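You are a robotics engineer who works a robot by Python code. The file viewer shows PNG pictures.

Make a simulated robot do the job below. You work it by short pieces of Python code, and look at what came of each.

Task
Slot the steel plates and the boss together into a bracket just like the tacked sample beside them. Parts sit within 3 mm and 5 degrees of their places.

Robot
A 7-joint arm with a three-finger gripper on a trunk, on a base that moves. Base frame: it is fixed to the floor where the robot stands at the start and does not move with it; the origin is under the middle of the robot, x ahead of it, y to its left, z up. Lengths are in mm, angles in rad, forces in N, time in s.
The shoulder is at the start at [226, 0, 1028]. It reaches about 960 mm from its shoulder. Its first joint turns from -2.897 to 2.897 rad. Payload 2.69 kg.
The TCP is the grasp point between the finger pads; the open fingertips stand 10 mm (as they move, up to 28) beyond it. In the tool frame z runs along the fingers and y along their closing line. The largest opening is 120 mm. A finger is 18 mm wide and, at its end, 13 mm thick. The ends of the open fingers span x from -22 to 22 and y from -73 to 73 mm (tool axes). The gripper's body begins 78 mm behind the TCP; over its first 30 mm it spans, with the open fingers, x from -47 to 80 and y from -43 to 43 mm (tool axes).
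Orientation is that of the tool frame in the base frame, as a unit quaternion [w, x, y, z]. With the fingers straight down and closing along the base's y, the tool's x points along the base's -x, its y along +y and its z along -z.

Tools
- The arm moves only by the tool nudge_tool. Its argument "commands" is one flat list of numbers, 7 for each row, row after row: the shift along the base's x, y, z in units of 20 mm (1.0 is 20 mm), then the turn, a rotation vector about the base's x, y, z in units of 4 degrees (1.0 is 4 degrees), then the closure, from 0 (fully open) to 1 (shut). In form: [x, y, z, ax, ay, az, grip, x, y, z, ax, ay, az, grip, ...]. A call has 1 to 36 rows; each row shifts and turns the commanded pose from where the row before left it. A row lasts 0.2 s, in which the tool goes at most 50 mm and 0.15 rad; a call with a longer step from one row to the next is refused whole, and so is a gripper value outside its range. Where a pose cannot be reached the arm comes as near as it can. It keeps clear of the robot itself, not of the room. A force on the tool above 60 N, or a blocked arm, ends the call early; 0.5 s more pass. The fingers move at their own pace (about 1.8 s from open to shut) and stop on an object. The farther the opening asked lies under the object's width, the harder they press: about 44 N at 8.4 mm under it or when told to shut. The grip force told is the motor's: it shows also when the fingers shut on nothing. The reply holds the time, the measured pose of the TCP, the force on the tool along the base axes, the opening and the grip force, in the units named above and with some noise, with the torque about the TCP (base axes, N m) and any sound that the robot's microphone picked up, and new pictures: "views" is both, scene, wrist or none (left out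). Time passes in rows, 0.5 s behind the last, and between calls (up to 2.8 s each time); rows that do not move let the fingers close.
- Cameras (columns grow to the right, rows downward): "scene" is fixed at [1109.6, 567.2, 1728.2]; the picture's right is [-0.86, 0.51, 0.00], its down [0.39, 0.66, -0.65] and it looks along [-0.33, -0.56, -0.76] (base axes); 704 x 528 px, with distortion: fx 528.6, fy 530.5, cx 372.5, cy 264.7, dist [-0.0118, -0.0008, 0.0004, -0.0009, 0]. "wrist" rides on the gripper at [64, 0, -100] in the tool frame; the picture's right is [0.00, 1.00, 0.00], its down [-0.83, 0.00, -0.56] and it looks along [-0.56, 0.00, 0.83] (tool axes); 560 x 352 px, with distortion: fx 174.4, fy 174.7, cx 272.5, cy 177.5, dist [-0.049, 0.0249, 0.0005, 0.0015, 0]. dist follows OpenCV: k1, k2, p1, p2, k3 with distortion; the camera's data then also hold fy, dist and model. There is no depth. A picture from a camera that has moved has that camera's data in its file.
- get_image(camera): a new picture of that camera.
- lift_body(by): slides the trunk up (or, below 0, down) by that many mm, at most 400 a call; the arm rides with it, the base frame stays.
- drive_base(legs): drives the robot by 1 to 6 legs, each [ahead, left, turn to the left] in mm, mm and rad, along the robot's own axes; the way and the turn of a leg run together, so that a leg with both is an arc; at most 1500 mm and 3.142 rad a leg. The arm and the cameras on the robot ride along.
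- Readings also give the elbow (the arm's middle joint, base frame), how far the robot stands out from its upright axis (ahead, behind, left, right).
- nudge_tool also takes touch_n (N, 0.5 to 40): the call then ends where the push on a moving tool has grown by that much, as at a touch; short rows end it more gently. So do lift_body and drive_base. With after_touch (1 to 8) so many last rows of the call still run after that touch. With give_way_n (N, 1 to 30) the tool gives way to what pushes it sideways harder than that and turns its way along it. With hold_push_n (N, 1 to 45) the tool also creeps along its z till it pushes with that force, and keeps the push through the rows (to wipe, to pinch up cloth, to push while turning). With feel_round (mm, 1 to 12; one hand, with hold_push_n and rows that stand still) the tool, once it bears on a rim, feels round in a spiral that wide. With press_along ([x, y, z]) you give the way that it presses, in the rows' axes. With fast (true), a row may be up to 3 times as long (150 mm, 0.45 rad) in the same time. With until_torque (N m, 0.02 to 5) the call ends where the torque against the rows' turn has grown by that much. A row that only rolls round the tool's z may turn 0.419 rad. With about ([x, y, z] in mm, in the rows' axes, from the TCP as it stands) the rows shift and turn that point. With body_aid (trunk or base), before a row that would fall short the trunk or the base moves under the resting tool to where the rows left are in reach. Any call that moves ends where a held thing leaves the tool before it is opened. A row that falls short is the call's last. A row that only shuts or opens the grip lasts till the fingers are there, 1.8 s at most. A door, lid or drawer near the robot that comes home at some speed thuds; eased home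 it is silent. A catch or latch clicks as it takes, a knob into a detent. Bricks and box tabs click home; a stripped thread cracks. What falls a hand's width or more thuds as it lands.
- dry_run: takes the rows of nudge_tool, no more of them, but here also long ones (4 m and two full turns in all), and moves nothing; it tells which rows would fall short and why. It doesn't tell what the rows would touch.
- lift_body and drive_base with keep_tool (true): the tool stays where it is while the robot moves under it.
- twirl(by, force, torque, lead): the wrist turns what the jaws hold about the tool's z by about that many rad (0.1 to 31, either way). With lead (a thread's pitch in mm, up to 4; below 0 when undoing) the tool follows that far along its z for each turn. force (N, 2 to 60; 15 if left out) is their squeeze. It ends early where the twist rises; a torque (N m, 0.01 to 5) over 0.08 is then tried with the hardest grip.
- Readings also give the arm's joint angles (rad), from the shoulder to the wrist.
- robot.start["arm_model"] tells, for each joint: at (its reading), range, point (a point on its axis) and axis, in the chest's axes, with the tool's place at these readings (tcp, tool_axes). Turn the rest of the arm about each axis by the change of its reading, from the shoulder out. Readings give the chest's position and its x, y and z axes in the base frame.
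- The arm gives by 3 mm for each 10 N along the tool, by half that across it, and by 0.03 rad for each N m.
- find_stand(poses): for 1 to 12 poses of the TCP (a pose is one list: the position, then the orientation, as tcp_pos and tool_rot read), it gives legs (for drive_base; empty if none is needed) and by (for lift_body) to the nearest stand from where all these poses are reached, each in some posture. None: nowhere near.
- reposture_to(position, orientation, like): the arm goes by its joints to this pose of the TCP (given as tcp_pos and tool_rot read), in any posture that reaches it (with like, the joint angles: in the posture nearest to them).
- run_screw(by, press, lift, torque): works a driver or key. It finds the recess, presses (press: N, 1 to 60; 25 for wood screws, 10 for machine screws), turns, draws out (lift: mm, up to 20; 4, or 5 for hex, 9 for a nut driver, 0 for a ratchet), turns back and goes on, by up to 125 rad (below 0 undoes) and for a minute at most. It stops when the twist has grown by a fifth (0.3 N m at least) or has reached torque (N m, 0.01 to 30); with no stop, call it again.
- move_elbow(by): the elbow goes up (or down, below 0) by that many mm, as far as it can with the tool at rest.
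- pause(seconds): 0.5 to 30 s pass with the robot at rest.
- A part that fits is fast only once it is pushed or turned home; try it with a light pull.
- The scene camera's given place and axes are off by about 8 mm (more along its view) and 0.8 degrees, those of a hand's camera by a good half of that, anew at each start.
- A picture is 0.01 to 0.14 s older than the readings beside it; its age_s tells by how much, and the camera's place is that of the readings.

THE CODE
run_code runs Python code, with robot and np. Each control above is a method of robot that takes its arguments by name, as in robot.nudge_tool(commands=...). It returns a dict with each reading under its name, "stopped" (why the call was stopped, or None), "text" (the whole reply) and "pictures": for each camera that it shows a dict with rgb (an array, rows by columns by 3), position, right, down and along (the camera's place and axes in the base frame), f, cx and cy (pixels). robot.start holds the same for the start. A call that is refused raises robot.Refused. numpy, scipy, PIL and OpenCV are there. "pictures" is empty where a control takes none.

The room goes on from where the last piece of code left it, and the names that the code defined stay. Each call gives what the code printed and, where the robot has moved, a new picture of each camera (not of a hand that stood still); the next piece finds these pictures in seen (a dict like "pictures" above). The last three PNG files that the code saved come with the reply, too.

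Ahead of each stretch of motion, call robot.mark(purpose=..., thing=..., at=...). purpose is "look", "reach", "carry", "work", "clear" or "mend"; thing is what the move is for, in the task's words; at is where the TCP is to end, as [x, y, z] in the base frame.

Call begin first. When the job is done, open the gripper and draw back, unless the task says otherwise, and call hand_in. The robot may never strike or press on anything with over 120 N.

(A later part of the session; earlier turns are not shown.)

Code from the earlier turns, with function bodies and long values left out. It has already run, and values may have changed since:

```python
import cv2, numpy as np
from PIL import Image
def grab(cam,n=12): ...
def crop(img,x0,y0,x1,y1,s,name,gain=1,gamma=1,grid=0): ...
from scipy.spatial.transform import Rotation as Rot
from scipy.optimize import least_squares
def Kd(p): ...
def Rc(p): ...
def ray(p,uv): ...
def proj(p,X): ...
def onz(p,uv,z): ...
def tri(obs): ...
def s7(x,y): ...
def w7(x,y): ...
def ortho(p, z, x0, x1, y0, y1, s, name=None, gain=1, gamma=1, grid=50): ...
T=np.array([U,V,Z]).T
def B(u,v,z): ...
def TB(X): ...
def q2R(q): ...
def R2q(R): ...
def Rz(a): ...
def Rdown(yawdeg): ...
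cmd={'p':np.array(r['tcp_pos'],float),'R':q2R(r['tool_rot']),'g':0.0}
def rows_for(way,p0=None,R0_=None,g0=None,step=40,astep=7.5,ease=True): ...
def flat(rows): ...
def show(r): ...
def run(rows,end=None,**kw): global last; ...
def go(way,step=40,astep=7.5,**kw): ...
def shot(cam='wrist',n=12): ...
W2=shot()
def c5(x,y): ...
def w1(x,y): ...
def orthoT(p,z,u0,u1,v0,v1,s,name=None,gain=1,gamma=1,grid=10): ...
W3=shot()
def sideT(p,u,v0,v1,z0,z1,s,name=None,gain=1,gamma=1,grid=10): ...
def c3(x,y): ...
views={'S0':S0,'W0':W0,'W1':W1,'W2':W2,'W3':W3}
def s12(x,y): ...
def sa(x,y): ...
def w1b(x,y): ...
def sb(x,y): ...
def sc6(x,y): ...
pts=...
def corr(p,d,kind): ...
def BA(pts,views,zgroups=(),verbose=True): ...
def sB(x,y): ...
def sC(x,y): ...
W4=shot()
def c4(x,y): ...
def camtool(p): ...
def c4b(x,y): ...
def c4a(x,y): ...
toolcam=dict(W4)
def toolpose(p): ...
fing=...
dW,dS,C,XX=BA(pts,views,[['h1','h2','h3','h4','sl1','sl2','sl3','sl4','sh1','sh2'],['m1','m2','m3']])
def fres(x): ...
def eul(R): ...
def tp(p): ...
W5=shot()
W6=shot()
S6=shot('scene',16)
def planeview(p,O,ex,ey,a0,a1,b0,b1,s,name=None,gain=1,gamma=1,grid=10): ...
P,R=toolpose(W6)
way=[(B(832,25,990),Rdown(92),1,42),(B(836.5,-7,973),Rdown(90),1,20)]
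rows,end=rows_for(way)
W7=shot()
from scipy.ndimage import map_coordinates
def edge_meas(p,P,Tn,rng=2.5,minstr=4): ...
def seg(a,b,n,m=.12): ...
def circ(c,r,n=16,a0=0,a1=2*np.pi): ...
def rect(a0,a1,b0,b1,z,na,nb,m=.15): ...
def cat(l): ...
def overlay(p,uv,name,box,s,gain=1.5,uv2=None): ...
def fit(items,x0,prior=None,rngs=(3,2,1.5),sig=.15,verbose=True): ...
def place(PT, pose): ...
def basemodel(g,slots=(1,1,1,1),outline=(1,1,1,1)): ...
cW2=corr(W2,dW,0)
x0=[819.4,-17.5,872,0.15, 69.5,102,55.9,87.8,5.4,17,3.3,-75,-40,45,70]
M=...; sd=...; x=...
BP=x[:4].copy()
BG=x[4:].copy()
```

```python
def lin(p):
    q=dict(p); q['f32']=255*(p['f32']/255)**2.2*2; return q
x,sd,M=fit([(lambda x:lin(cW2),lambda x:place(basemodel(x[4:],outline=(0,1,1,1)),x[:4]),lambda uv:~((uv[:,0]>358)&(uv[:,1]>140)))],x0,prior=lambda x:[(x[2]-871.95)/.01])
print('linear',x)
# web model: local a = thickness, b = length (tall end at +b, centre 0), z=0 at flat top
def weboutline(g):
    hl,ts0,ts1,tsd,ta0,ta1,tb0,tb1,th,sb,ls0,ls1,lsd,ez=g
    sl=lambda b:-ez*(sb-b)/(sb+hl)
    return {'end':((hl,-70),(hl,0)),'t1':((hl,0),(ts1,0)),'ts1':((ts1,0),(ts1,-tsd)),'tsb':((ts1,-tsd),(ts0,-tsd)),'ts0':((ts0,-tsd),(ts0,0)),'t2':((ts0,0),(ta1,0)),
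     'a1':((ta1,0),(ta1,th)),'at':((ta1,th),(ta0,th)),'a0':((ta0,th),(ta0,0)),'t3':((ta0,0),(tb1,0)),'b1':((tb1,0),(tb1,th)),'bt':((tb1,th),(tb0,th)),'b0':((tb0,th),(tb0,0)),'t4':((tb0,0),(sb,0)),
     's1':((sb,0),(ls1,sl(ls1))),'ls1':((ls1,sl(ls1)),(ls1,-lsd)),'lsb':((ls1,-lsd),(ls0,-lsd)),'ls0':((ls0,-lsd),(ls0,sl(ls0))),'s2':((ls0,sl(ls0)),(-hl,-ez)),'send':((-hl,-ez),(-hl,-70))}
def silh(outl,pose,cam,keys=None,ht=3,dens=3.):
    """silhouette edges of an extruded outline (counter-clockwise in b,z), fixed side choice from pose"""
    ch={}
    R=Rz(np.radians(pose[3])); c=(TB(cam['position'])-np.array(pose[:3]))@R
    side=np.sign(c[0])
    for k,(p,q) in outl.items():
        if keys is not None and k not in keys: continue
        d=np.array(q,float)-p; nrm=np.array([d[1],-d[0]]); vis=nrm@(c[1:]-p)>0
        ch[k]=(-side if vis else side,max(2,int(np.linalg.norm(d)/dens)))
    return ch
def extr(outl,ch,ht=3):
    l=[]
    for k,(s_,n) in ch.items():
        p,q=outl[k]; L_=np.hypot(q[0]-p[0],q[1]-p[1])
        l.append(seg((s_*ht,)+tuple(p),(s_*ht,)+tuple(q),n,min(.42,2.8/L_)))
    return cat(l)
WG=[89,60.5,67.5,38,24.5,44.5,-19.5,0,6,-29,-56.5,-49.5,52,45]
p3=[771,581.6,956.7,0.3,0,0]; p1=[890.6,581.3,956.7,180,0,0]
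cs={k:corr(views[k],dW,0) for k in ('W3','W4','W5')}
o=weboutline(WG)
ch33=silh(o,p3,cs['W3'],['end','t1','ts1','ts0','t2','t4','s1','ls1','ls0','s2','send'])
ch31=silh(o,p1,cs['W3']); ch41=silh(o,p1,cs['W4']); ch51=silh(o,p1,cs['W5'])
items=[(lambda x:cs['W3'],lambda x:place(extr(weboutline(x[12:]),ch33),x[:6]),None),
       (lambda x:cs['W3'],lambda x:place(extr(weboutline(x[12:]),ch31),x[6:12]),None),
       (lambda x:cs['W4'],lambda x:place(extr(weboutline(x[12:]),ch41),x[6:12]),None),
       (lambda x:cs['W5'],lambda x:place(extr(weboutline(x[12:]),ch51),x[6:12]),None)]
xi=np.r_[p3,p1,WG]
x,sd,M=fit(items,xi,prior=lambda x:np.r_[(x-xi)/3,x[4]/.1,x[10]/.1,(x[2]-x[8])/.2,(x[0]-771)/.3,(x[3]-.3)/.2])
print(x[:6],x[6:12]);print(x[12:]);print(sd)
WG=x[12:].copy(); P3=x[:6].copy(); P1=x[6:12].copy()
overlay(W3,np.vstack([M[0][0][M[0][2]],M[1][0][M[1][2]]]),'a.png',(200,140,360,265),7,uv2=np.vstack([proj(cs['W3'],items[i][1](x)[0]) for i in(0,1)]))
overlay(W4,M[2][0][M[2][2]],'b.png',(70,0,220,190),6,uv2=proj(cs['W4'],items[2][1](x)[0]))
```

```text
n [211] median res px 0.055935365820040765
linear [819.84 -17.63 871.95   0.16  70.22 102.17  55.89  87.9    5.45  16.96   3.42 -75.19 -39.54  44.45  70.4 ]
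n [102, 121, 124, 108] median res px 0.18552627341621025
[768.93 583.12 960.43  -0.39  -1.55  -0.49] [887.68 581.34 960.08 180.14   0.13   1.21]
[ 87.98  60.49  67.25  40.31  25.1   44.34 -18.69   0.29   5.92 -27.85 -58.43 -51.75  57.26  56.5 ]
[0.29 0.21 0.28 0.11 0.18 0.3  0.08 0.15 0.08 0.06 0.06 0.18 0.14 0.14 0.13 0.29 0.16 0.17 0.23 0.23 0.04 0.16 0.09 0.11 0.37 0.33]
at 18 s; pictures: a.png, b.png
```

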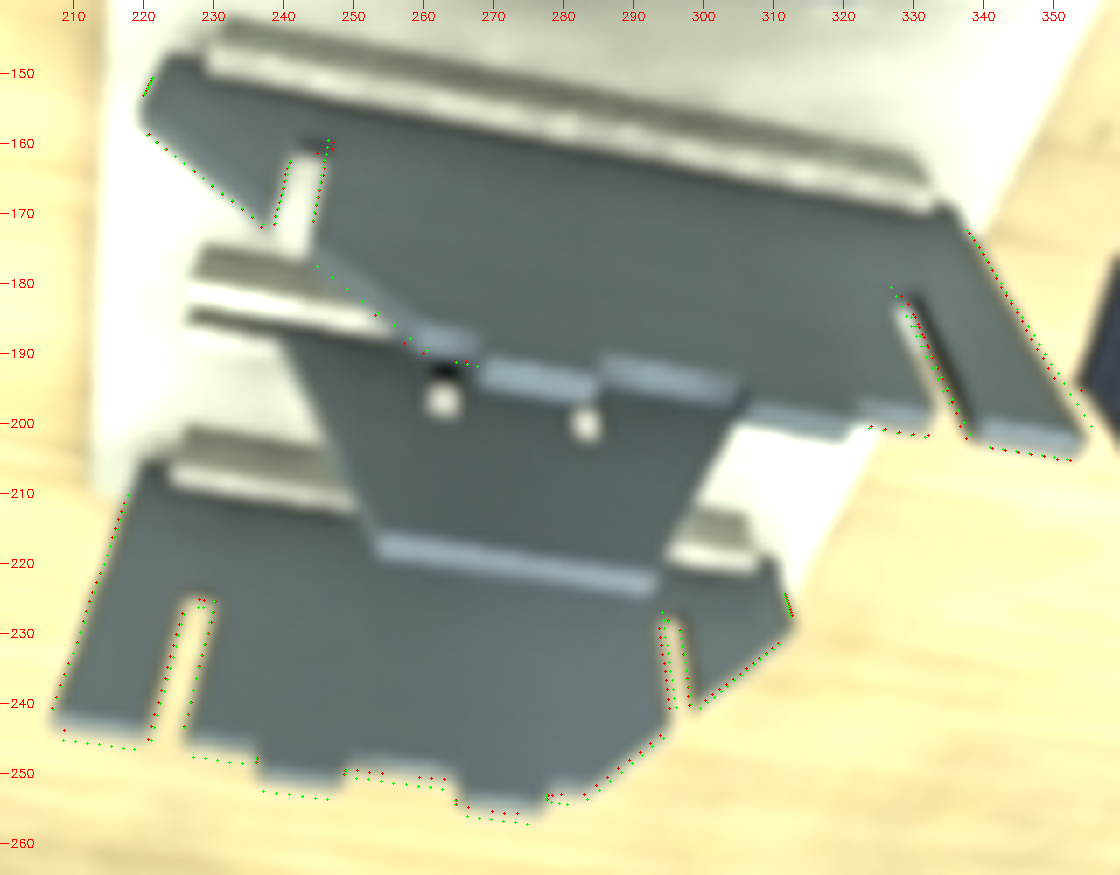

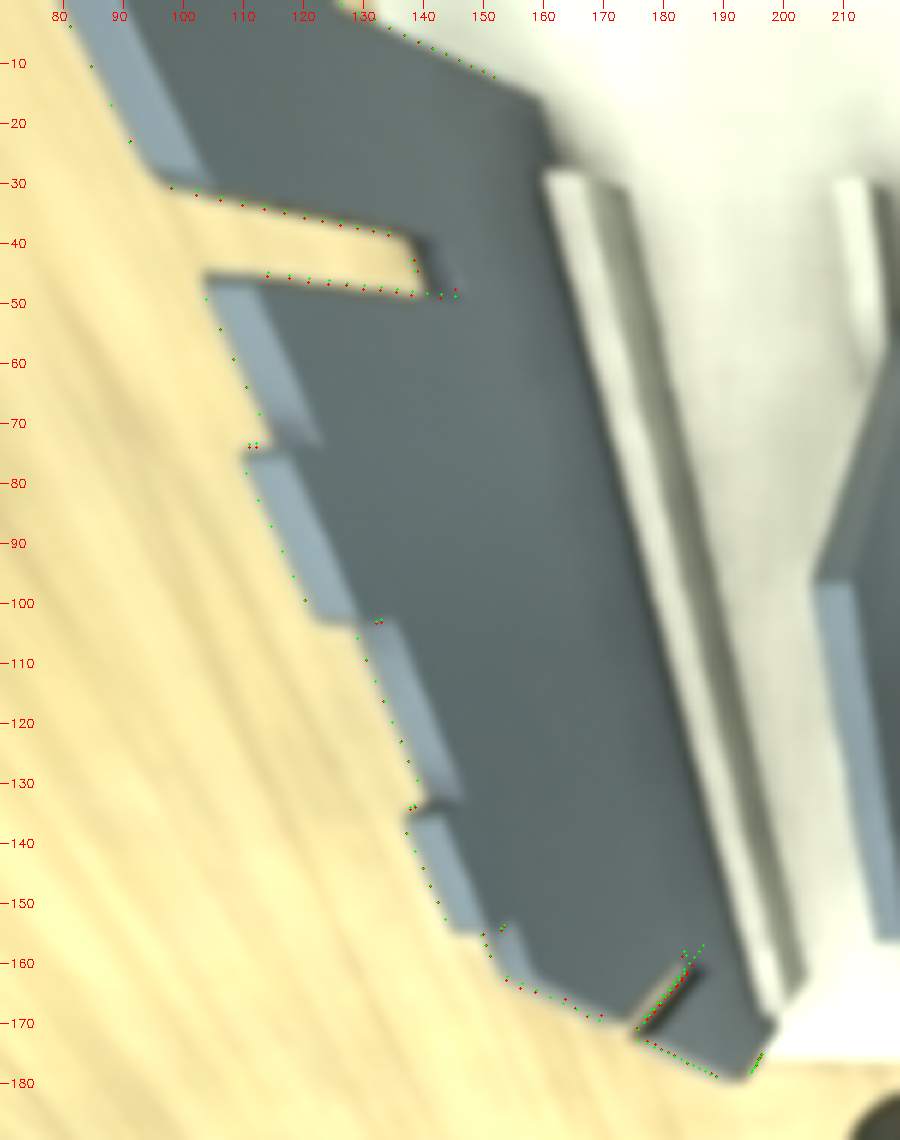

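```python
def lin(p):
    q=dict(p)
    if 'L' not in p: p['L']=255*(p['f32']/255)**2.2*2
    q['f32']=p['L']; return q
x,sd,M=fit([(lambda x:lin(cW2),lambda x:place(basemodel(x[4:],outline=(0,1,1,1)),x[:4]),lambda uv:~((uv[:,0]>358)&(uv[:,1]>140)))],x0,prior=lambda x:[(x[2]-871.95)/.01])
BP=x[:4].copy(); BG=x[4:].copy()
WG=[89,60.8,67.8,40,25,44.5,-19.5,0,6,-28,-58,-51,56,55]
cs={k:lin(corr(views[k],dW,0)) for k in ('W3','W4','W5')}
o=weboutline(WG)
ch33=silh(o,p3,cs['W3'],['end','t1','ts1','t2','ls1','ls0','s2','send'])
ch31=silh(o,p1,cs['W3']); ch41=silh(o,p1,cs['W4'],[k for k in o if k not in('ls0','ls1','lsb')]); ch51=silh(o,p1,cs['W5'],[k for k in o if k not in('ls0','ls1','lsb')])
items=[(lambda x:corr(cs['W3'],x[26:32],0),lambda x:place(extr(weboutline(x[12:26]),ch33),x[:6]),None),
       (lambda x:corr(cs['W3'],x[26:32],0),lambda x:place(extr(weboutline(x[12:26]),ch31),x[6:12]),None),
       (lambda x:corr(cs['W4'],x[32:38],0),lambda x:place(extr(weboutline(x[12:26]),ch41),x[6:12]),None),
       (lambda x:corr(cs['W5'],x[38:44],0),lambda x:place(extr(weboutline(x[12:26]),ch51),x[6:12]),None)]
xi=np.r_[p3,p1,WG,np.zeros(18)]
x,sd,M=fit(items,xi,prior=lambda x:np.r_[(x-xi)[:26]/2,x[4]/.05,x[10]/.05,(x[2]-x[8])/.2,(x[0]-771)/.3,(x[3]-.3)/.2,x[26:]/np.tile([.4,.4,.4,.0015,.0015,.0015],3)],rngs=(2.5,2,1.5,1.5))
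print(x[:6],x[6:12]);print(x[12:26]);print(x[26:].reshape(3,6)*[1,1,1,57.3,57.3,57.3])
overlay(W3,np.vstack([M[0][0][M[0][2]],M[1][0][M[1][2]]]),'a.png',(200,140,360,265),7,uv2=np.vstack([proj(items[i][0](x),items[i][1](x)[0]) for i in(0,1)]))
overlay(W5,M[3][0][M[3][2]],'b.png',(0,0,200,215),5,uv2=proj(items[3][0](x),items[3][1](x)[0]))
```

```text
n [211] median res px 0.055935365820040765
n [85, 142, 103, 87] median res px 0.06938759226390039
[771.   581.85 957.78   0.25  -0.02  -0.21] [890.61 582.12 957.31 180.05   0.02   0.03]
[ 89.48  61.39  68.05  39.83  24.91  44.8  -19.82  -0.13   5.88 -29.45 -58.21 -51.22  55.29  55.44]
[[ 0.27  0.09 -0.28 -0.09 -0.   -0.09]
 [-0.1  -0.21 -0.24 -0.1  -0.08  0.01]
 [ 0.   -0.21  0.51 -0.04  0.03 -0.01]]
at 18 s; pictures: a.png, b.png
```

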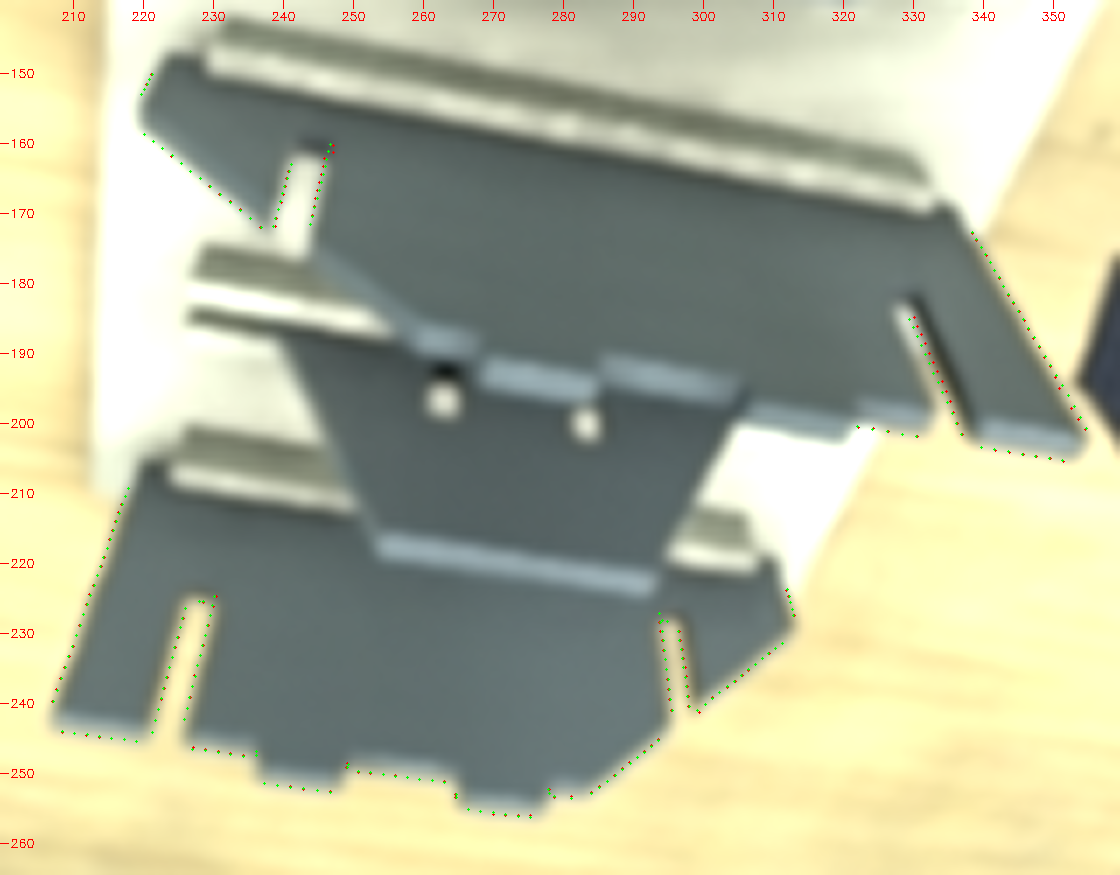

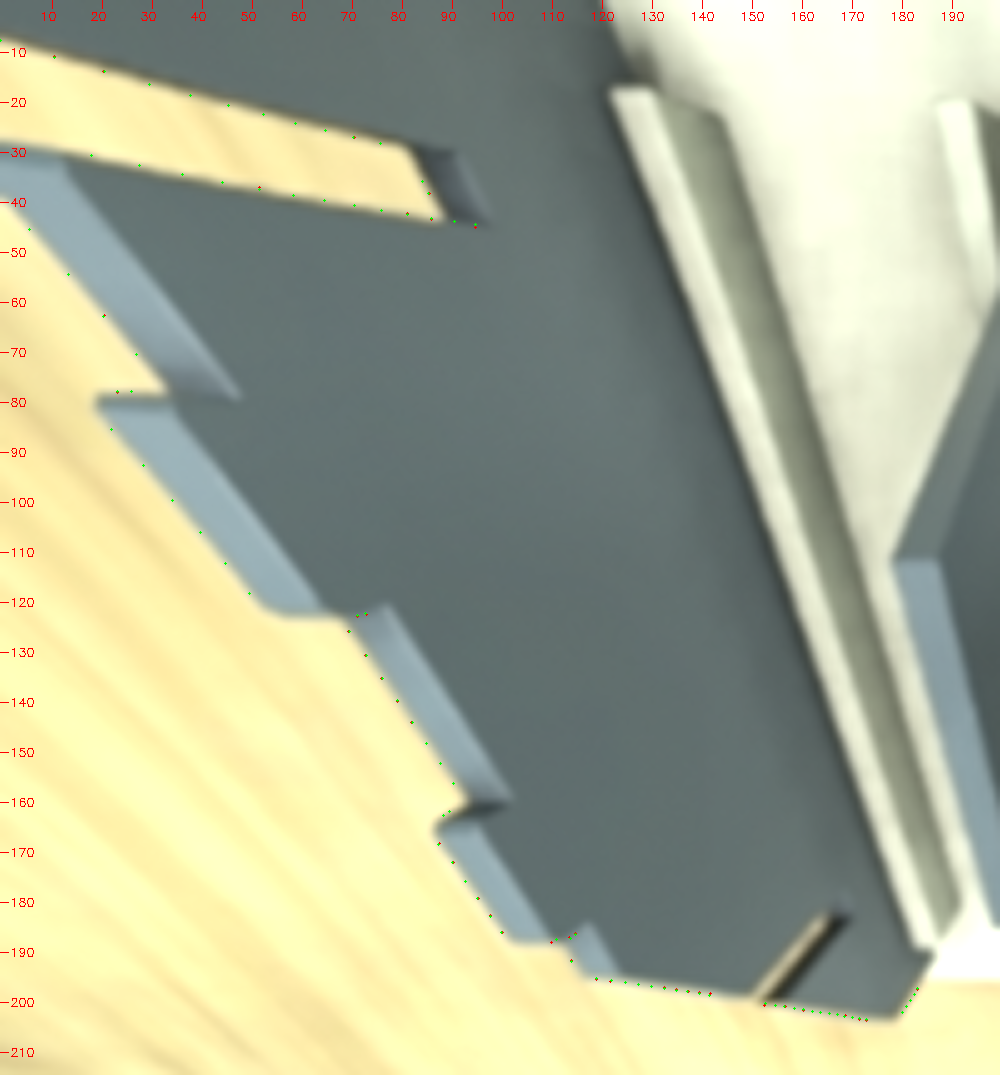

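```python
WG=x[12:26].copy(); P3=x[:6].copy(); P1=x[6:12].copy()
# a virtual camera at nominal tool pose yaw 90, TCP at table origin
def vcam(p,yaw=90):
    q=dict(lin(p)); R=Rdown(yaw); c=corr(toolcam,dW,0)
    q['position']=R@c['position']; q['right'],q['down'],q['along']=(R@Rc(c)).T; return q
def webtop(g,longk,cross):
    o=weboutline(g); l=[]
    for k in longk:
        p,q=o[k]; L_=np.hypot(q[0]-p[0],q[1]-p[1])
        for s_ in(-3,3): l.append(seg((s_,)+p,(s_,)+q,int(L_/2),min(.4,2.5/L_)))
    for k,i in cross:
        p=o[k][i]; l.append(seg((-3,)+p,(3,)+p,4,.33))
    return cat(l)
def fitheld(W,x0,longk=('t1','t2','t4','s1','s2'),cross=(('t1',0),('t1',1),('s1',1),('s2',0),('t4',1),('t4',0),('bt',1),('at',1)),name='a.png'):
    vc=vcam(W); mdl=webtop(WG,longk,cross)
    x,sd,M=fit([(lambda x:vc,lambda x:place(mdl,x),None)],x0,prior=lambda x:np.r_[(x-x0)/[2,2,2,1,1,.3]],rngs=(2,1.5,1.5))
    print('held',x,sd)
    overlay(W,M[0][0][M[0][2]],name,(250,0,310,255),5,gain=1.8,uv2=proj(vc,place(mdl,x)[0]))
    return x
H6=fitheld(W6,np.array([0,-11.4,1,0,0,0.]))
H7=fitheld(W7,np.array([0,-11.4,1,0,0,0.]),name='b.png')
def fitbase(W,mask,slots=(1,0,0,0),name='c.png',bp=None,box=(200,0,400,200),outline=(1,1,0,0)):
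    bp=BP if bp is None else bp
    c0=lin(corr(W,dW,0)); mdl=place(basemodel(BG,slots,outline),bp)
    x,sd,M=fit([(lambda x:corr(c0,x,0),lambda x:mdl,mask)],np.zeros(6),prior=lambda x:x/[1.5,1.5,1.5,.002,.002,.002])
    c=corr(c0,x,0); print('cam corr',x[:3],np.degrees(x[3:]),sd[:3],np.degrees(sd[3:]))
    overlay(W,M[0][0][M[0][2]],name,box,5,uv2=proj(c,mdl[0]))
    return c
def toolfrom(c):
    k=corr(toolcam,dW,0); R=Rc(c)@Rc(k).T; return c['position']-R@k['position'],R
c7=fitbase(W7,lambda uv:(uv[:,1]<172))
Pt,Rt=toolfrom(c7); print('tool',TB(Pt),eul(Rt))
def heldpts(Pt,Rt,H,loc,yaw=90):
    X=place((np.array(loc,float),np.array(loc,float)),H)[0]; return TB(Pt+(X@Rdown(yaw))@Rt.T)
for H in (H6,H7): print(heldpts(Pt,Rt,H,[(0,-57.4,-90),(0,57.4,-90)]))
print('slots',TB(place((np.array([(17,-57.4,0),(17,57.4,0.)]),np.zeros((2,3))),BP)[0]))
```

```text
n [135] median res px 0.09450509226351296
held [ -0.67 -11.95   1.96  -0.22   1.06   0.8 ] [0.02 0.04 0.12 0.02 0.08 0.06]
n [112] median res px 0.09961012713414033
held [ -0.78 -11.75   0.98  -0.19   0.6    0.58] [0.03 0.04 0.14 0.02 0.08 0.09]
n [103] median res px 0.16045252541265353
cam corr [-2.65 -0.09  0.43] [-0.18  0.02  0.02] [0.35 0.32 0.19] [0.09 0.07 0.07]
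tool [840.53  -6.42 975.04] [90.37  0.05 -0.04]
[[838.73 -74.16 886.02]
 [838.44  40.62 888.06]]
[[839.   -74.7  885.48]
 [838.66  40.1  886.59]]
slots [[837.   -74.98 871.95]
 [836.68  39.82 871.95]]
at 18 s; pictures: a.png, b.png, c.png
```

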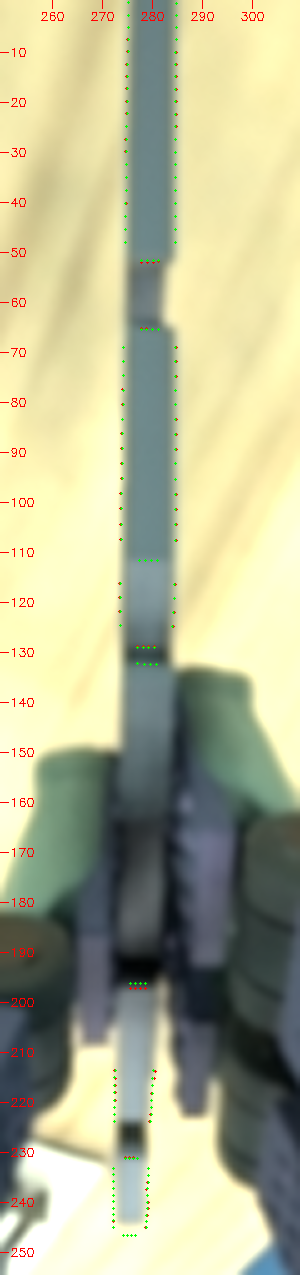

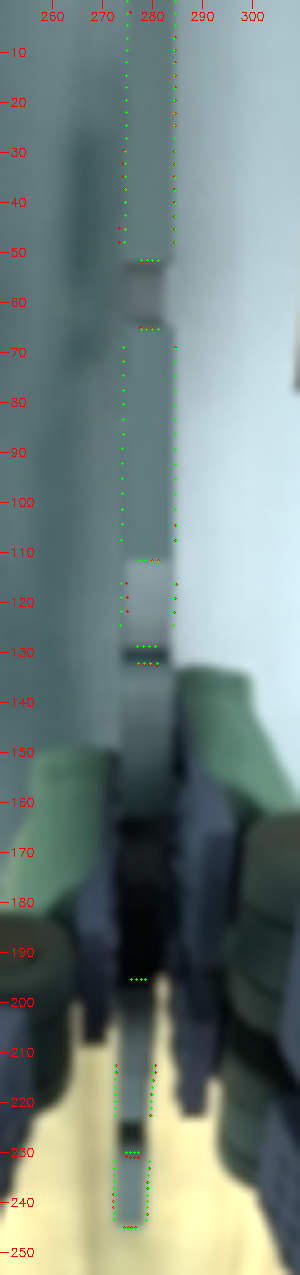

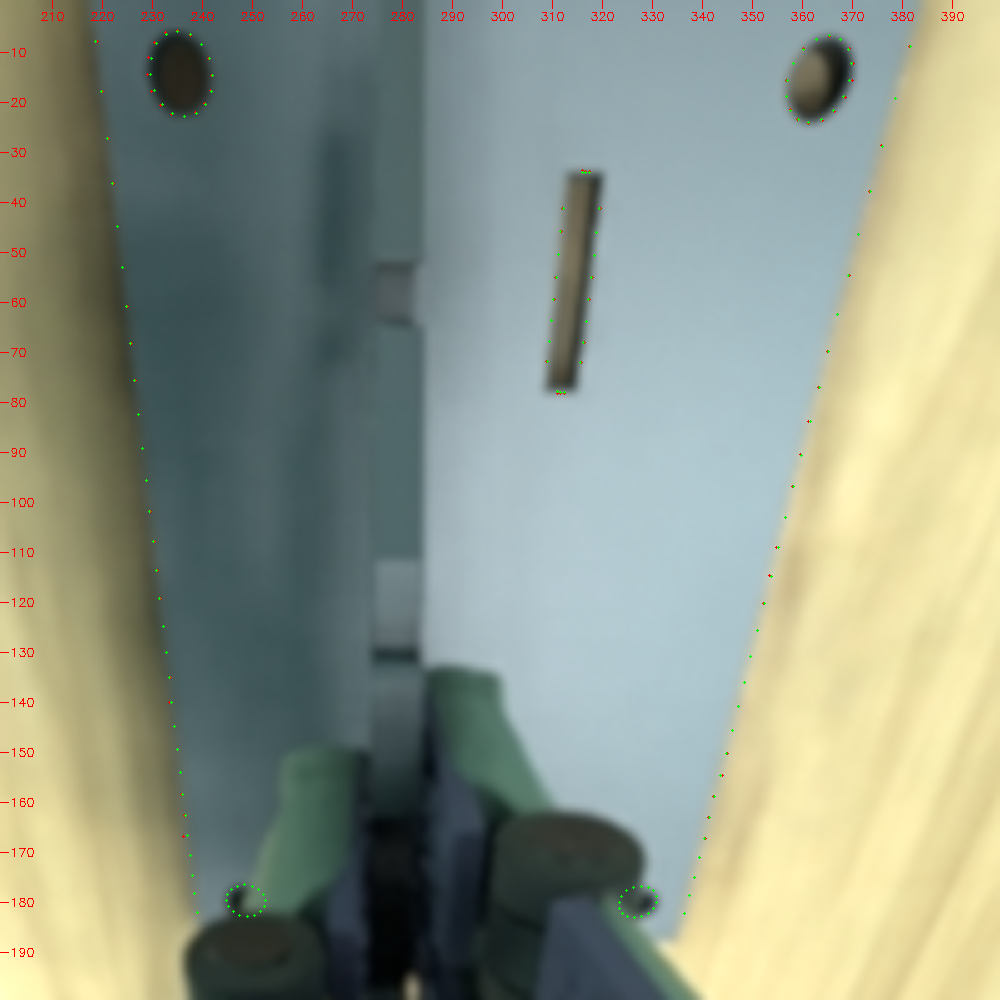

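```python
cw={k:lin(views[k]) for k in ('W1','W2','W3','W4','W5','W7')}
ks=list(cw)
def camk(k): 
    i=ks.index(k); return lambda x:corr(cw[k],x[:6]+x[6+6*i:12+6*i],0)
o0=6+6*len(ks)
iB=slice(o0,o0+4); iG=slice(o0+4,o0+15); i3=slice(o0+15,o0+21); i1=slice(o0+21,o0+27); iW=slice(o0+27,o0+41); iF=slice(o0+41,o0+45)
items=[(camk('W2'),lambda x:place(basemodel(x[iG],outline=(0,1,1,1)),x[iB]),lambda uv:~((uv[:,0]>358)&(uv[:,1]>140))),
       (camk('W7'),lambda x:place(basemodel(x[iG],(1,0,0,0),(1,1,0,0)),x[iB]),lambda uv:uv[:,1]<172),
       (camk('W1'),lambda x:place(basemodel(x[iG],(0,0,0,0),(0,1,0,0)),x[iB]),None),
       (camk('W3'),lambda x:place(extr(weboutline(x[iW]),ch33),x[i3]),None),
       (camk('W3'),lambda x:place(extr(weboutline(x[iW]),ch31),x[i1]),None),
       (camk('W4'),lambda x:place(extr(weboutline(x[iW]),ch41),x[i1]),None),
       (camk('W5'),lambda x:place(extr(weboutline(x[iW]),ch51),x[i1]),None)]
d0=dW.copy(); d0[0]=-4.5; d0[1]-=1.16; d0[2]-=.78
bp0=BP+[-1.4,-1,0,0]; p30=P3+[-1.1,-1.2,0,0,0,0]; p10=P1+[0,-1.3,0,0,0,0]
xi=np.r_[d0,np.zeros(6*len(ks)),bp0,BG,p30,p10,WG,[10,27,0,1]]
def prior(x):
    r=[x[:3]/3,(x[3:6]-dW[3:6])/.002,x[6:o0]/np.tile([.45,.45,.45,.0012,.0012,.0012],len(ks)),(x[o0:o0+41]-xi[o0:o0+41])/3,[x[i3][4]/.05,x[i1][4]/.05,(x[i3][2]-x[i1][2])/.1,(x[i3][0]-xi[i3][0])/.5,(x[i3][3]-.25)/.2]]
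    c=corr(toolcam,x[:6],0); z0,z1,dw,sc=x[iF]
    for w,fx,sg,uv in fing: r.append((proj(c,[fx*sc,sg*(w/2+dw),z0 if w>100 else z1])[0]-uv)/.6)
    r.append([(z0-10)/1,(z1-27.5)/1,dw/.5,(sc-1)/.03])
    P,Tn=place((np.array([[i*x[iG][2],j*x[iG][3],0] for i,j in((-1,-1),(1,-1),(-1,1),(1,1))]),np.zeros((4,3))),x[iB])
    r.append((proj(camk('W1')(x),P)-np.array([pts[h]['W1'] for h in('h1','h2','h3','h4')])).ravel()/.2)
    return np.concatenate([np.ravel(a) for a in r])
x,sd,M=fit(items,xi,prior=prior,rngs=(3,2,1.5),sig=.25)
print('hand-eye',x[:3],np.degrees(x[3:6]),sd[:3],np.degrees(sd[3:6])); print(x[6:o0].reshape(-1,6)*[1,1,1,57.3,57.3,57.3])
print(x[iB],x[iG]);print(x[i3],x[i1]);print(x[iW],x[iF]); XJ=x.copy()
overlay(W7,M[1][0][M[1][2]],'c.png',(200,0,400,200),6,uv2=proj(items[1][0](x),items[1][1](x)[0]))
```

```text
n [212, 103, 84, 81, 141, 103, 87] median res px 0.07878356033519904
hand-eye [-4.48 -3.46  1.4 ] [-0.45  0.36 -0.05] [0.23 0.53 1.  ] [0.06 0.07 0.08]
[[-0.12 -0.01 -0.    0.   -0.02 -0.02]
 [-0.3   0.28 -0.18  0.12  0.07  0.07]
 [ 0.24  0.24  0.03 -0.21 -0.   -0.09]
 [ 0.3  -0.07 -0.67 -0.05 -0.04  0.03]
 [ 0.47 -0.14  0.26  0.01  0.04 -0.  ]
 [ 0.1   0.2   0.81 -0.01 -0.01  0.02]]
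[818.49 -18.75 869.33   0.1 ] [ 69.91 102.08  55.88  87.8    5.5   16.95   3.43 -75.24 -39.5   44.34  70.28]
[771.27 580.83 954.28   0.24  -0.    -0.66] [891.61 581.05 954.17 180.03   0.     0.19]
[ 89.94  61.7   68.38  40.08  25.09  45.05 -19.81  -0.03   5.91 -29.49 -58.5  -51.48  55.49  55.9 ] [ 8.85 27.27  0.19  0.98]
at 18 s; pictures: c.png
```

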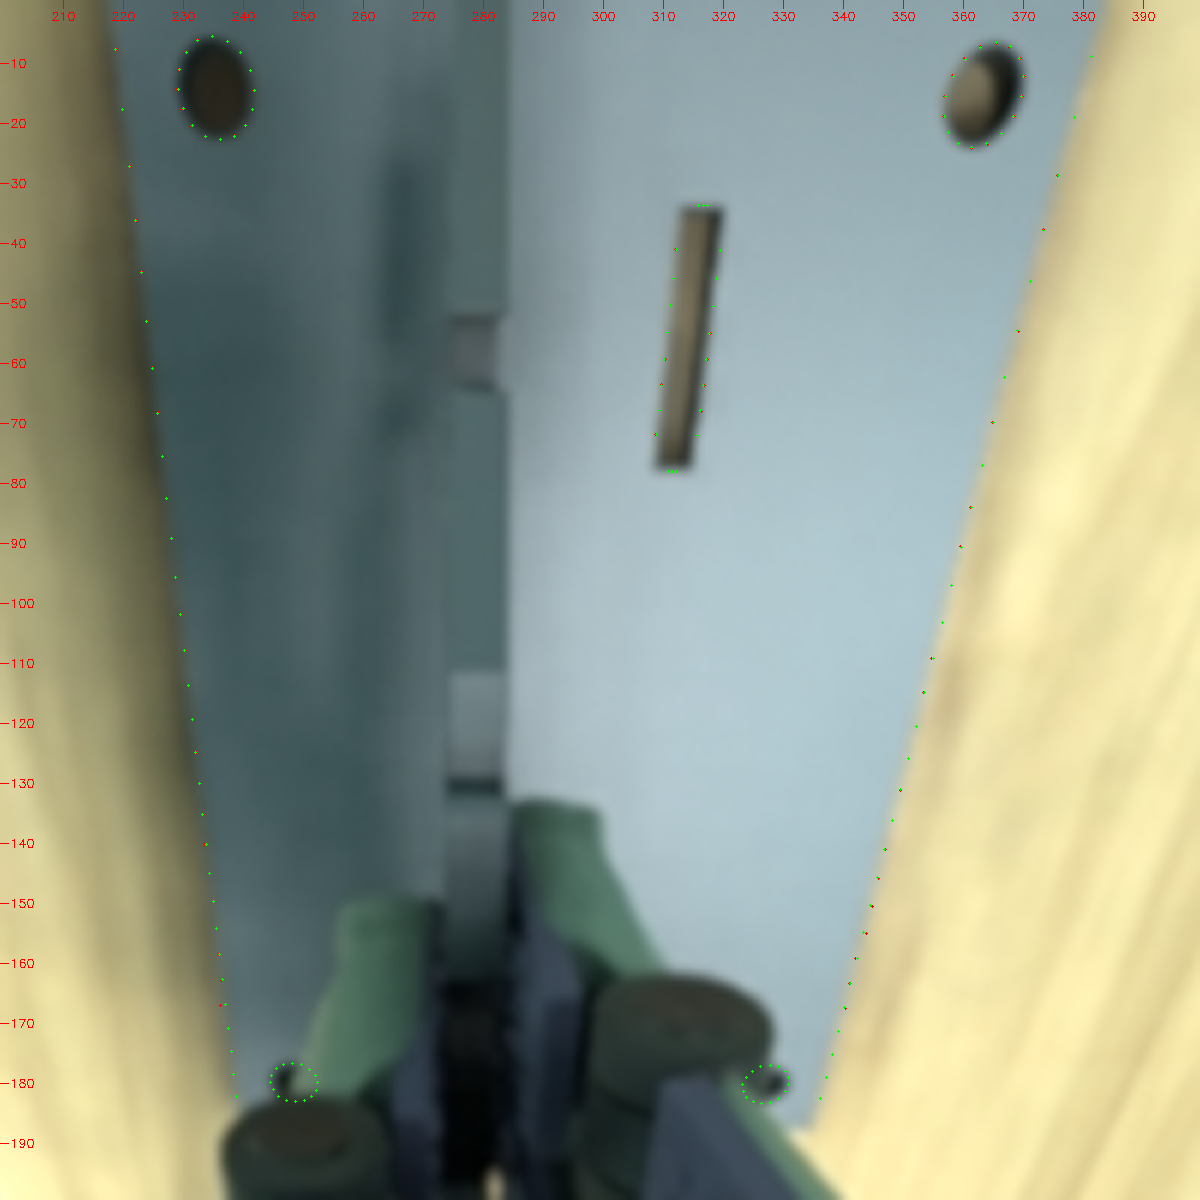

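```python
dW_old=dW.copy(); dW=XJ[:6].copy(); BP=XJ[iB].copy(); BG=XJ[iG].copy(); WG=XJ[iW].copy(); P3=XJ[i3].copy(); P1=XJ[i1].copy()
def webheld(g):
    o=weboutline(g); l=[]
    for k in ('t1','t2','t4','s1','s2'):
        p,q=o[k]; L_=np.hypot(q[0]-p[0],q[1]-p[1])
        l.append(seg((-3,)+p,(-3,)+q,int(L_/2),min(.4,2.5/L_)))
    for k in ('t1','t2'):
        p,q=o[k]; L_=np.hypot(q[0]-p[0],q[1]-p[1])
        l.append(seg((3,)+p,(3,)+q,int(L_/2),min(.4,2.5/L_)))
    l.append(seg((3,-72,-90),(3,-42,-90),15,.05)); l.append(seg((3,-36,-82),(3,15,-82),20,.05)); l.append(seg((3,-89,-82),(3,-78,-82),5,.05))
    for k,i in (('t1',0),('t1',1),('s1',1),('s2',0),('t4',1),('t4',0),('bt',1)):
        p=o[k][i]; l.append(seg((-3,)+p,(3,)+p,4,.33))
    return cat(l)
def fitheld(W,x0,name='a.png'):
    vc=vcam(W); mdl=webheld(WG)
    x,sd,M=fit([(lambda x:vc,lambda x:place(mdl,x),None)],x0,prior=lambda x:np.r_[(x-x0)/[2,2,1,1,.3,.5]],rngs=(2,1.5,1.5))
    print('held',x,sd)
    overlay(W,M[0][0][M[0][2]],name,(250,0,310,255),5,gain=1.8,uv2=proj(vc,place(mdl,x)[0]))
    return x
print('from rack: v',P3[1]-tp(W5)[0][1],'z',P3[2]-tp(W5)[0][2])
H0=np.array([0,-12.3,-2.2,0,0,0.])
H6=fitheld(W6,H0); H7=fitheld(W7,H0,name='b.png')
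c7=fitbase(W7,lambda uv:(uv[:,1]<172))
Pt,Rt=toolfrom(c7); print('tool',TB(Pt),eul(Rt))
for H in (H6,H7,H0): print(heldpts(Pt,Rt,H,[(0,-57.35,-90),(0,57.35,-90)]))
print('slots',TB(place((np.array([(17,-57.35,0),(17,57.35,0.)]),np.zeros((2,3))),BP)[0]))
```

```text
from rack: v -12.160469698488669 z -2.3762418528490343
n [138] median res px 0.08190795967550597
held [  0.26 -12.65  -2.69  -0.3    0.85   0.6 ] [0.02 0.06 0.23 0.02 0.13 0.03]
n [112] median res px 0.08129650387053569
held [  0.29 -12.66  -2.7   -0.2    0.79   0.68] [0.02 0.04 0.15 0.02 0.09 0.06]
n [103] median res px 0.08729865632917755
cam corr [0.05 0.28 0.87] [0.01 0.   0.03] [0.33 0.24 0.16] [0.07 0.07 0.06]
tool [837.87  -6.23 974.67] [90.35  0.04 -0.24]
[[837.25 -75.27 881.44]
 [837.15  39.42 882.66]]
[[837.26 -75.38 881.48]
 [836.97  39.31 882.59]]
[[838.24 -76.25 882.76]
 [837.53  38.44 882.29]]
slots [[835.59 -76.08 869.33]
 [835.39  38.62 869.33]]
at 18 s; pictures: a.png, b.png, c.png
```

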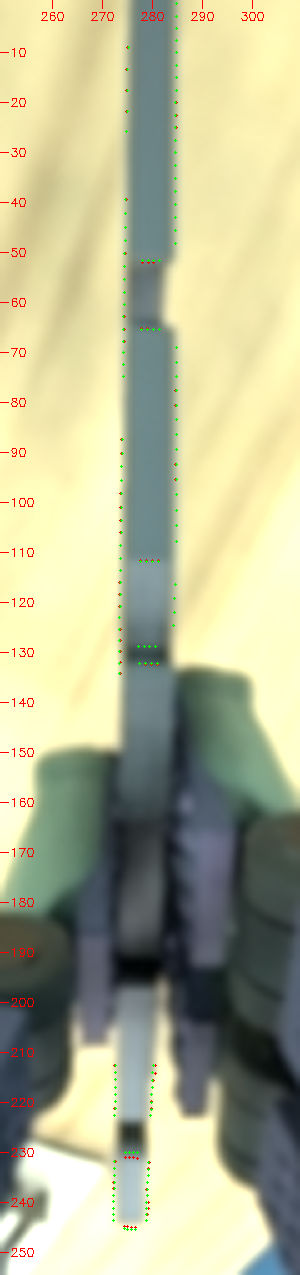

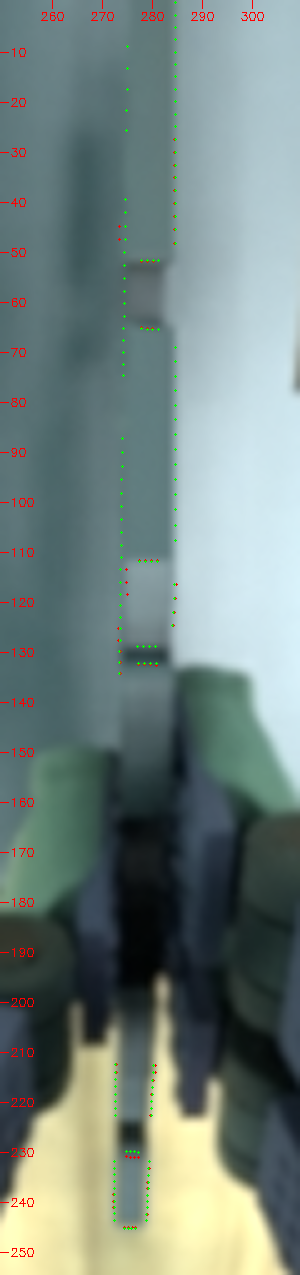

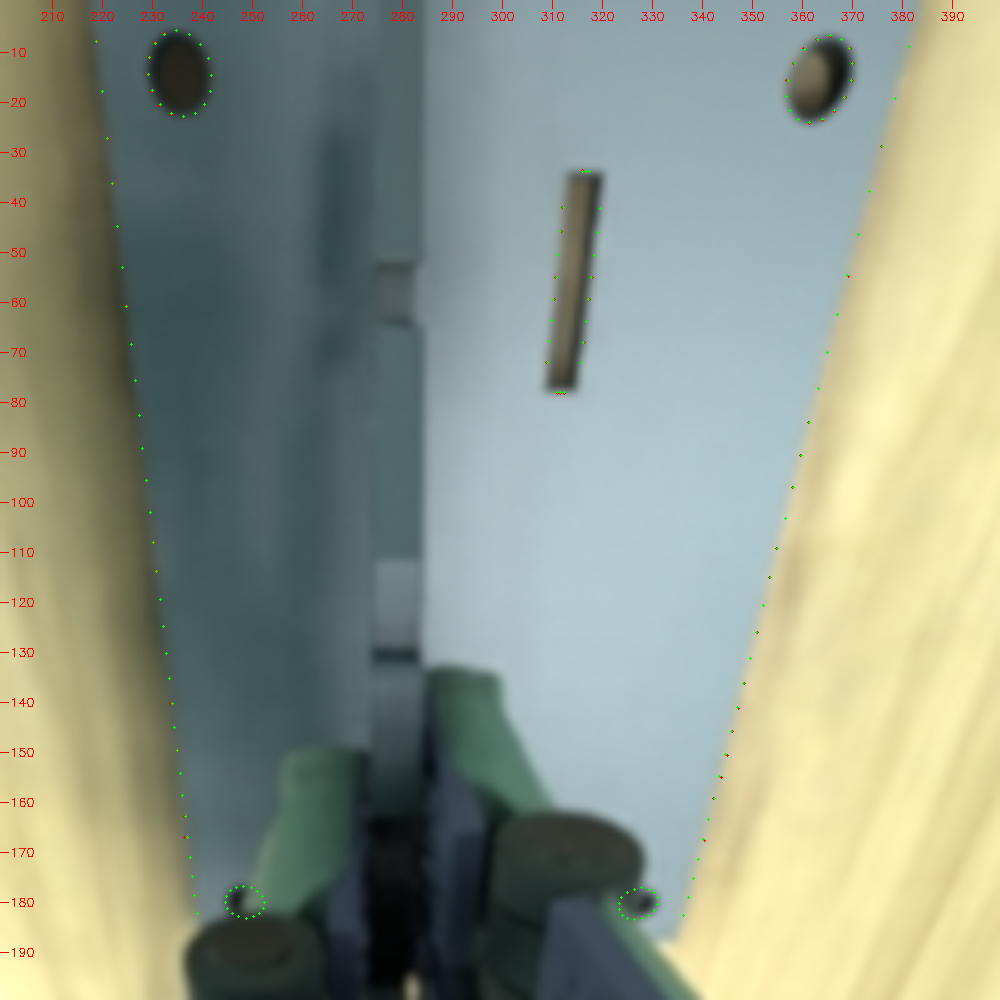

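```python
def rel(du=0,dv=0,dz=0,ru=0,rv=0,rz=0,g=None,n=1):
    g=cmd['g'] if g is None else g
    return [list(B(du,dv,dz)/20/n)+list(B(ru,rv,rz)/4/n)+[float(g)] for i in range(n)]
def runrel(rows,**kw):
    p,R=cmd['p'].copy(),cmd['R'].copy()
    for r_ in rows: p=p+np.array(r_[:3])*20; R=Rot.from_rotvec(np.radians(np.array(r_[3:6])*4)).as_matrix()@R
    return run(rows,(p,R,rows[-1][6]),**kw)
rows=rel(-2.5,0.1,-8,-0.5,-0.5,0,n=2)+rel(dz=-13.5,n=9)
r=runrel(rows,touch_n=6)
W8=shot(); print(tp(W8))
c8=fitbase(W8,lambda uv:(uv[:,1]<172)); Pt,Rt=toolfrom(c8); print('tool',TB(Pt),eul(Rt))
H8=fitheld(W8,H7); print(heldpts(Pt,Rt,H8,[(0,-57.35,-90),(0,57.35,-90)]))
```

```text
t 21.1 stop None tcp(uvz) [834.84  -6.69 953.6 ] yaw/pitch/roll [89.99 -0.63 -0.71] F(uvz) [ 1.34 -0.12 -5.7 ] M [-0.03 -0.1  -0.05] w 5.9 gf 43.3 q [-0.326, 1.944, 1.463, 1.745, 1.192, 1.595, 0.126]
   >> joints allow a turn about the tool's z of: [2.967, -3.142]
(array([834.41,  -6.73, 952.77]), array([90.34, -0.44, -0.66]))
n [89] median res px 0.10017116041603182
cam corr [-0.28  1.27  0.32] [ 0.03 -0.11 -0.03] [0.31 0.22 0.15] [0.07 0.07 0.06]
tool [834.89  -5.53 953.17] [90.31 -0.54 -0.69]
n [126] median res px 0.1011390757880219
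held [  0.3  -12.71  -2.58  -0.18   0.87   0.77] [0.03 0.05 0.2  0.02 0.11 0.04]
[[835.07 -75.33 860.57]
 [834.8   39.37 860.94]]
at 21 s; pictures: scene, wrist, c.png, a.png
```

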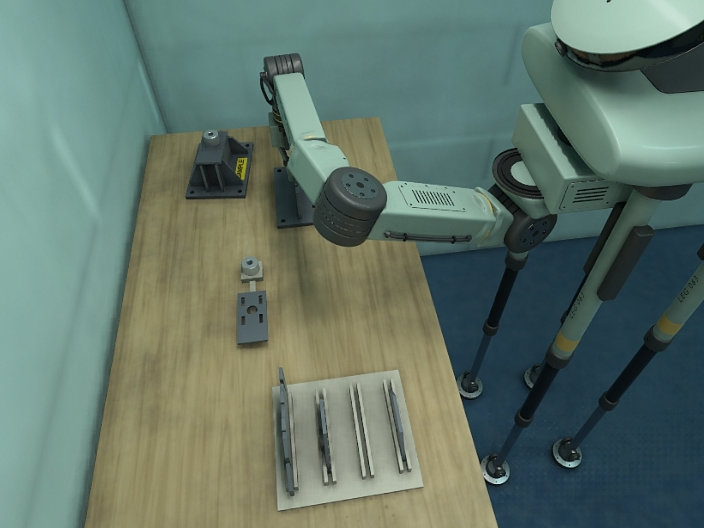

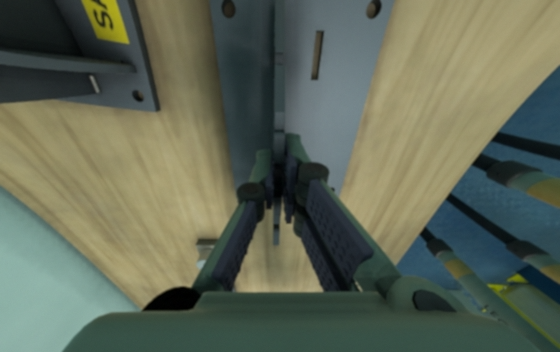

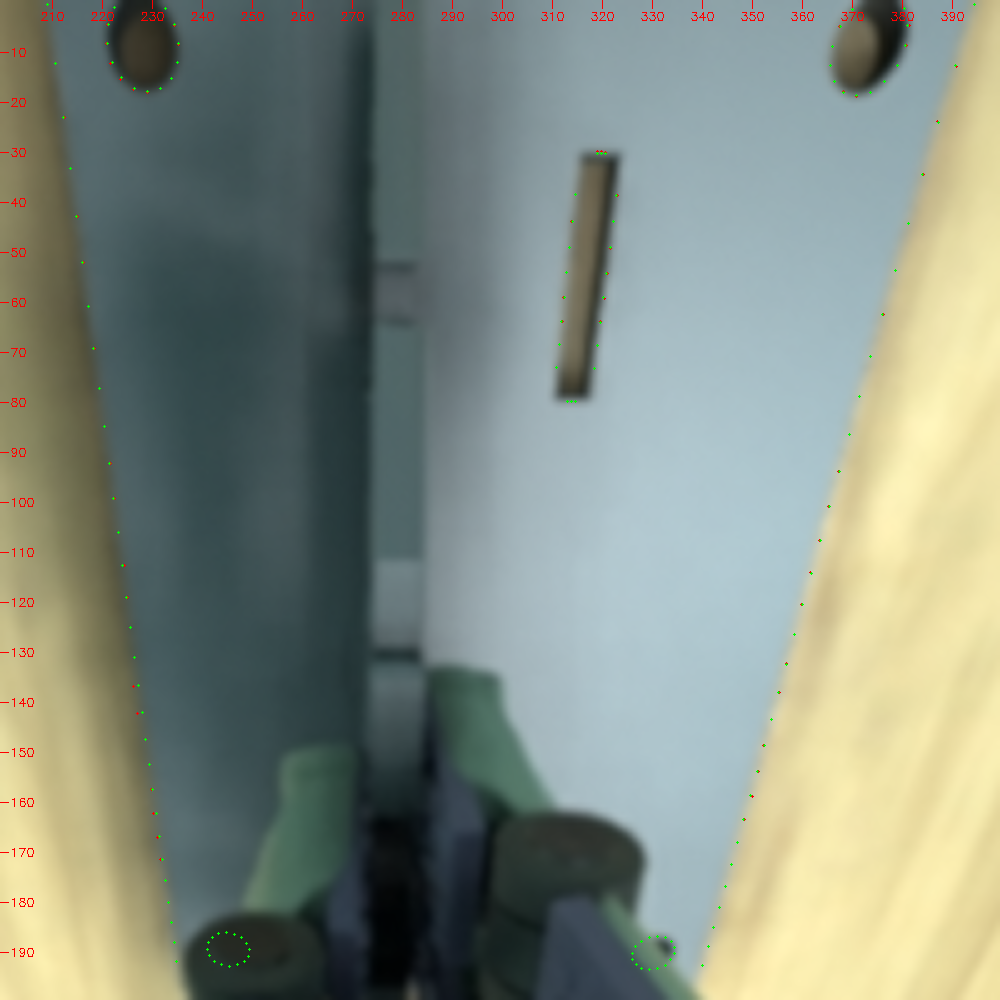

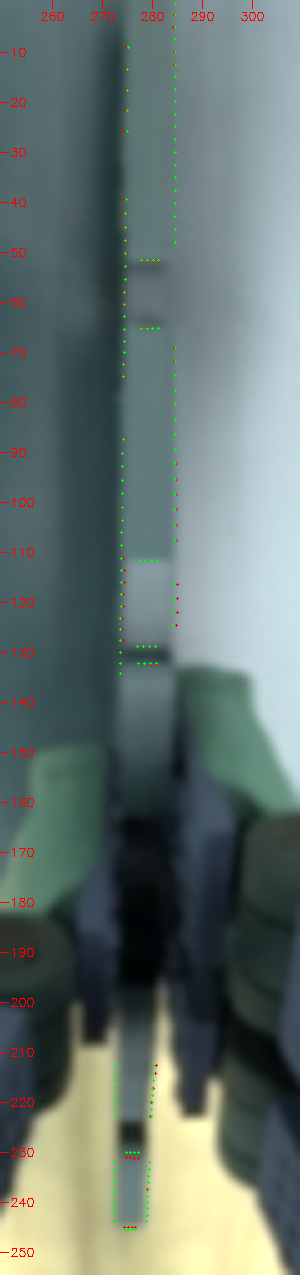

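```python
r=runrel(rel(0.4,-0.3,-1,n=1)+rel(dz=-4,n=4),touch_n=6)
W9=shot(); print(tp(W9))
c9=fitbase(W9,lambda uv:(uv[:,1]<172)); Pt,Rt=toolfrom(c9); print('tool',TB(Pt),eul(Rt))
H9=fitheld(W9,H8); print(heldpts(Pt,Rt,H9,[(0,-57.35,-90),(0,57.35,-90),(0,0,0)]))
```

```text
t 22.7 stop stopped in row 5: the force on the tool changed by as much as was asked; the commanded pose now lies on the row's line, as far along as the tool got tcp(uvz) [836.22  -6.91 952.1 ] yaw/pitch/roll [89.99 -0.31 -0.35] F(uvz) [-0.6  -0.67 -4.6 ] M [ 0.18  0.02 -0.02] w 5.9 gf 44.2 q [-0.321, 1.941, 1.47, 1.738, 1.194, 1.597, 0.129]
   >> joints allow a turn about the tool's z of: [2.967, -3.142]
   >> stopped in row 5: the force on the tool changed by as much as was asked; the commanded pose now lies on the row's line, as far along as the tool got
(array([835.86,  -5.81, 951.39]), array([90.35, -0.38, -0.37]))
n [87] median res px 0.09517163457400032
cam corr [ 0.11 -0.21 -0.43] [-0.02 -0.09  0.04] [0.29 0.22 0.15] [0.07 0.07 0.06]
tool [835.93  -6.19 951.65] [90.26 -0.42 -0.35]
n [127] median res px 0.10486729422420431
held [  0.26 -12.72  -2.59  -0.25   0.92   0.78] [0.03 0.05 0.17 0.02 0.1  0.04]
[[835.72 -75.37 858.57]
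 [835.69  39.32 859.72]
 [836.27 -18.92 949.14]]
at 23 s; pictures: scene, wrist, c.png, a.png
```

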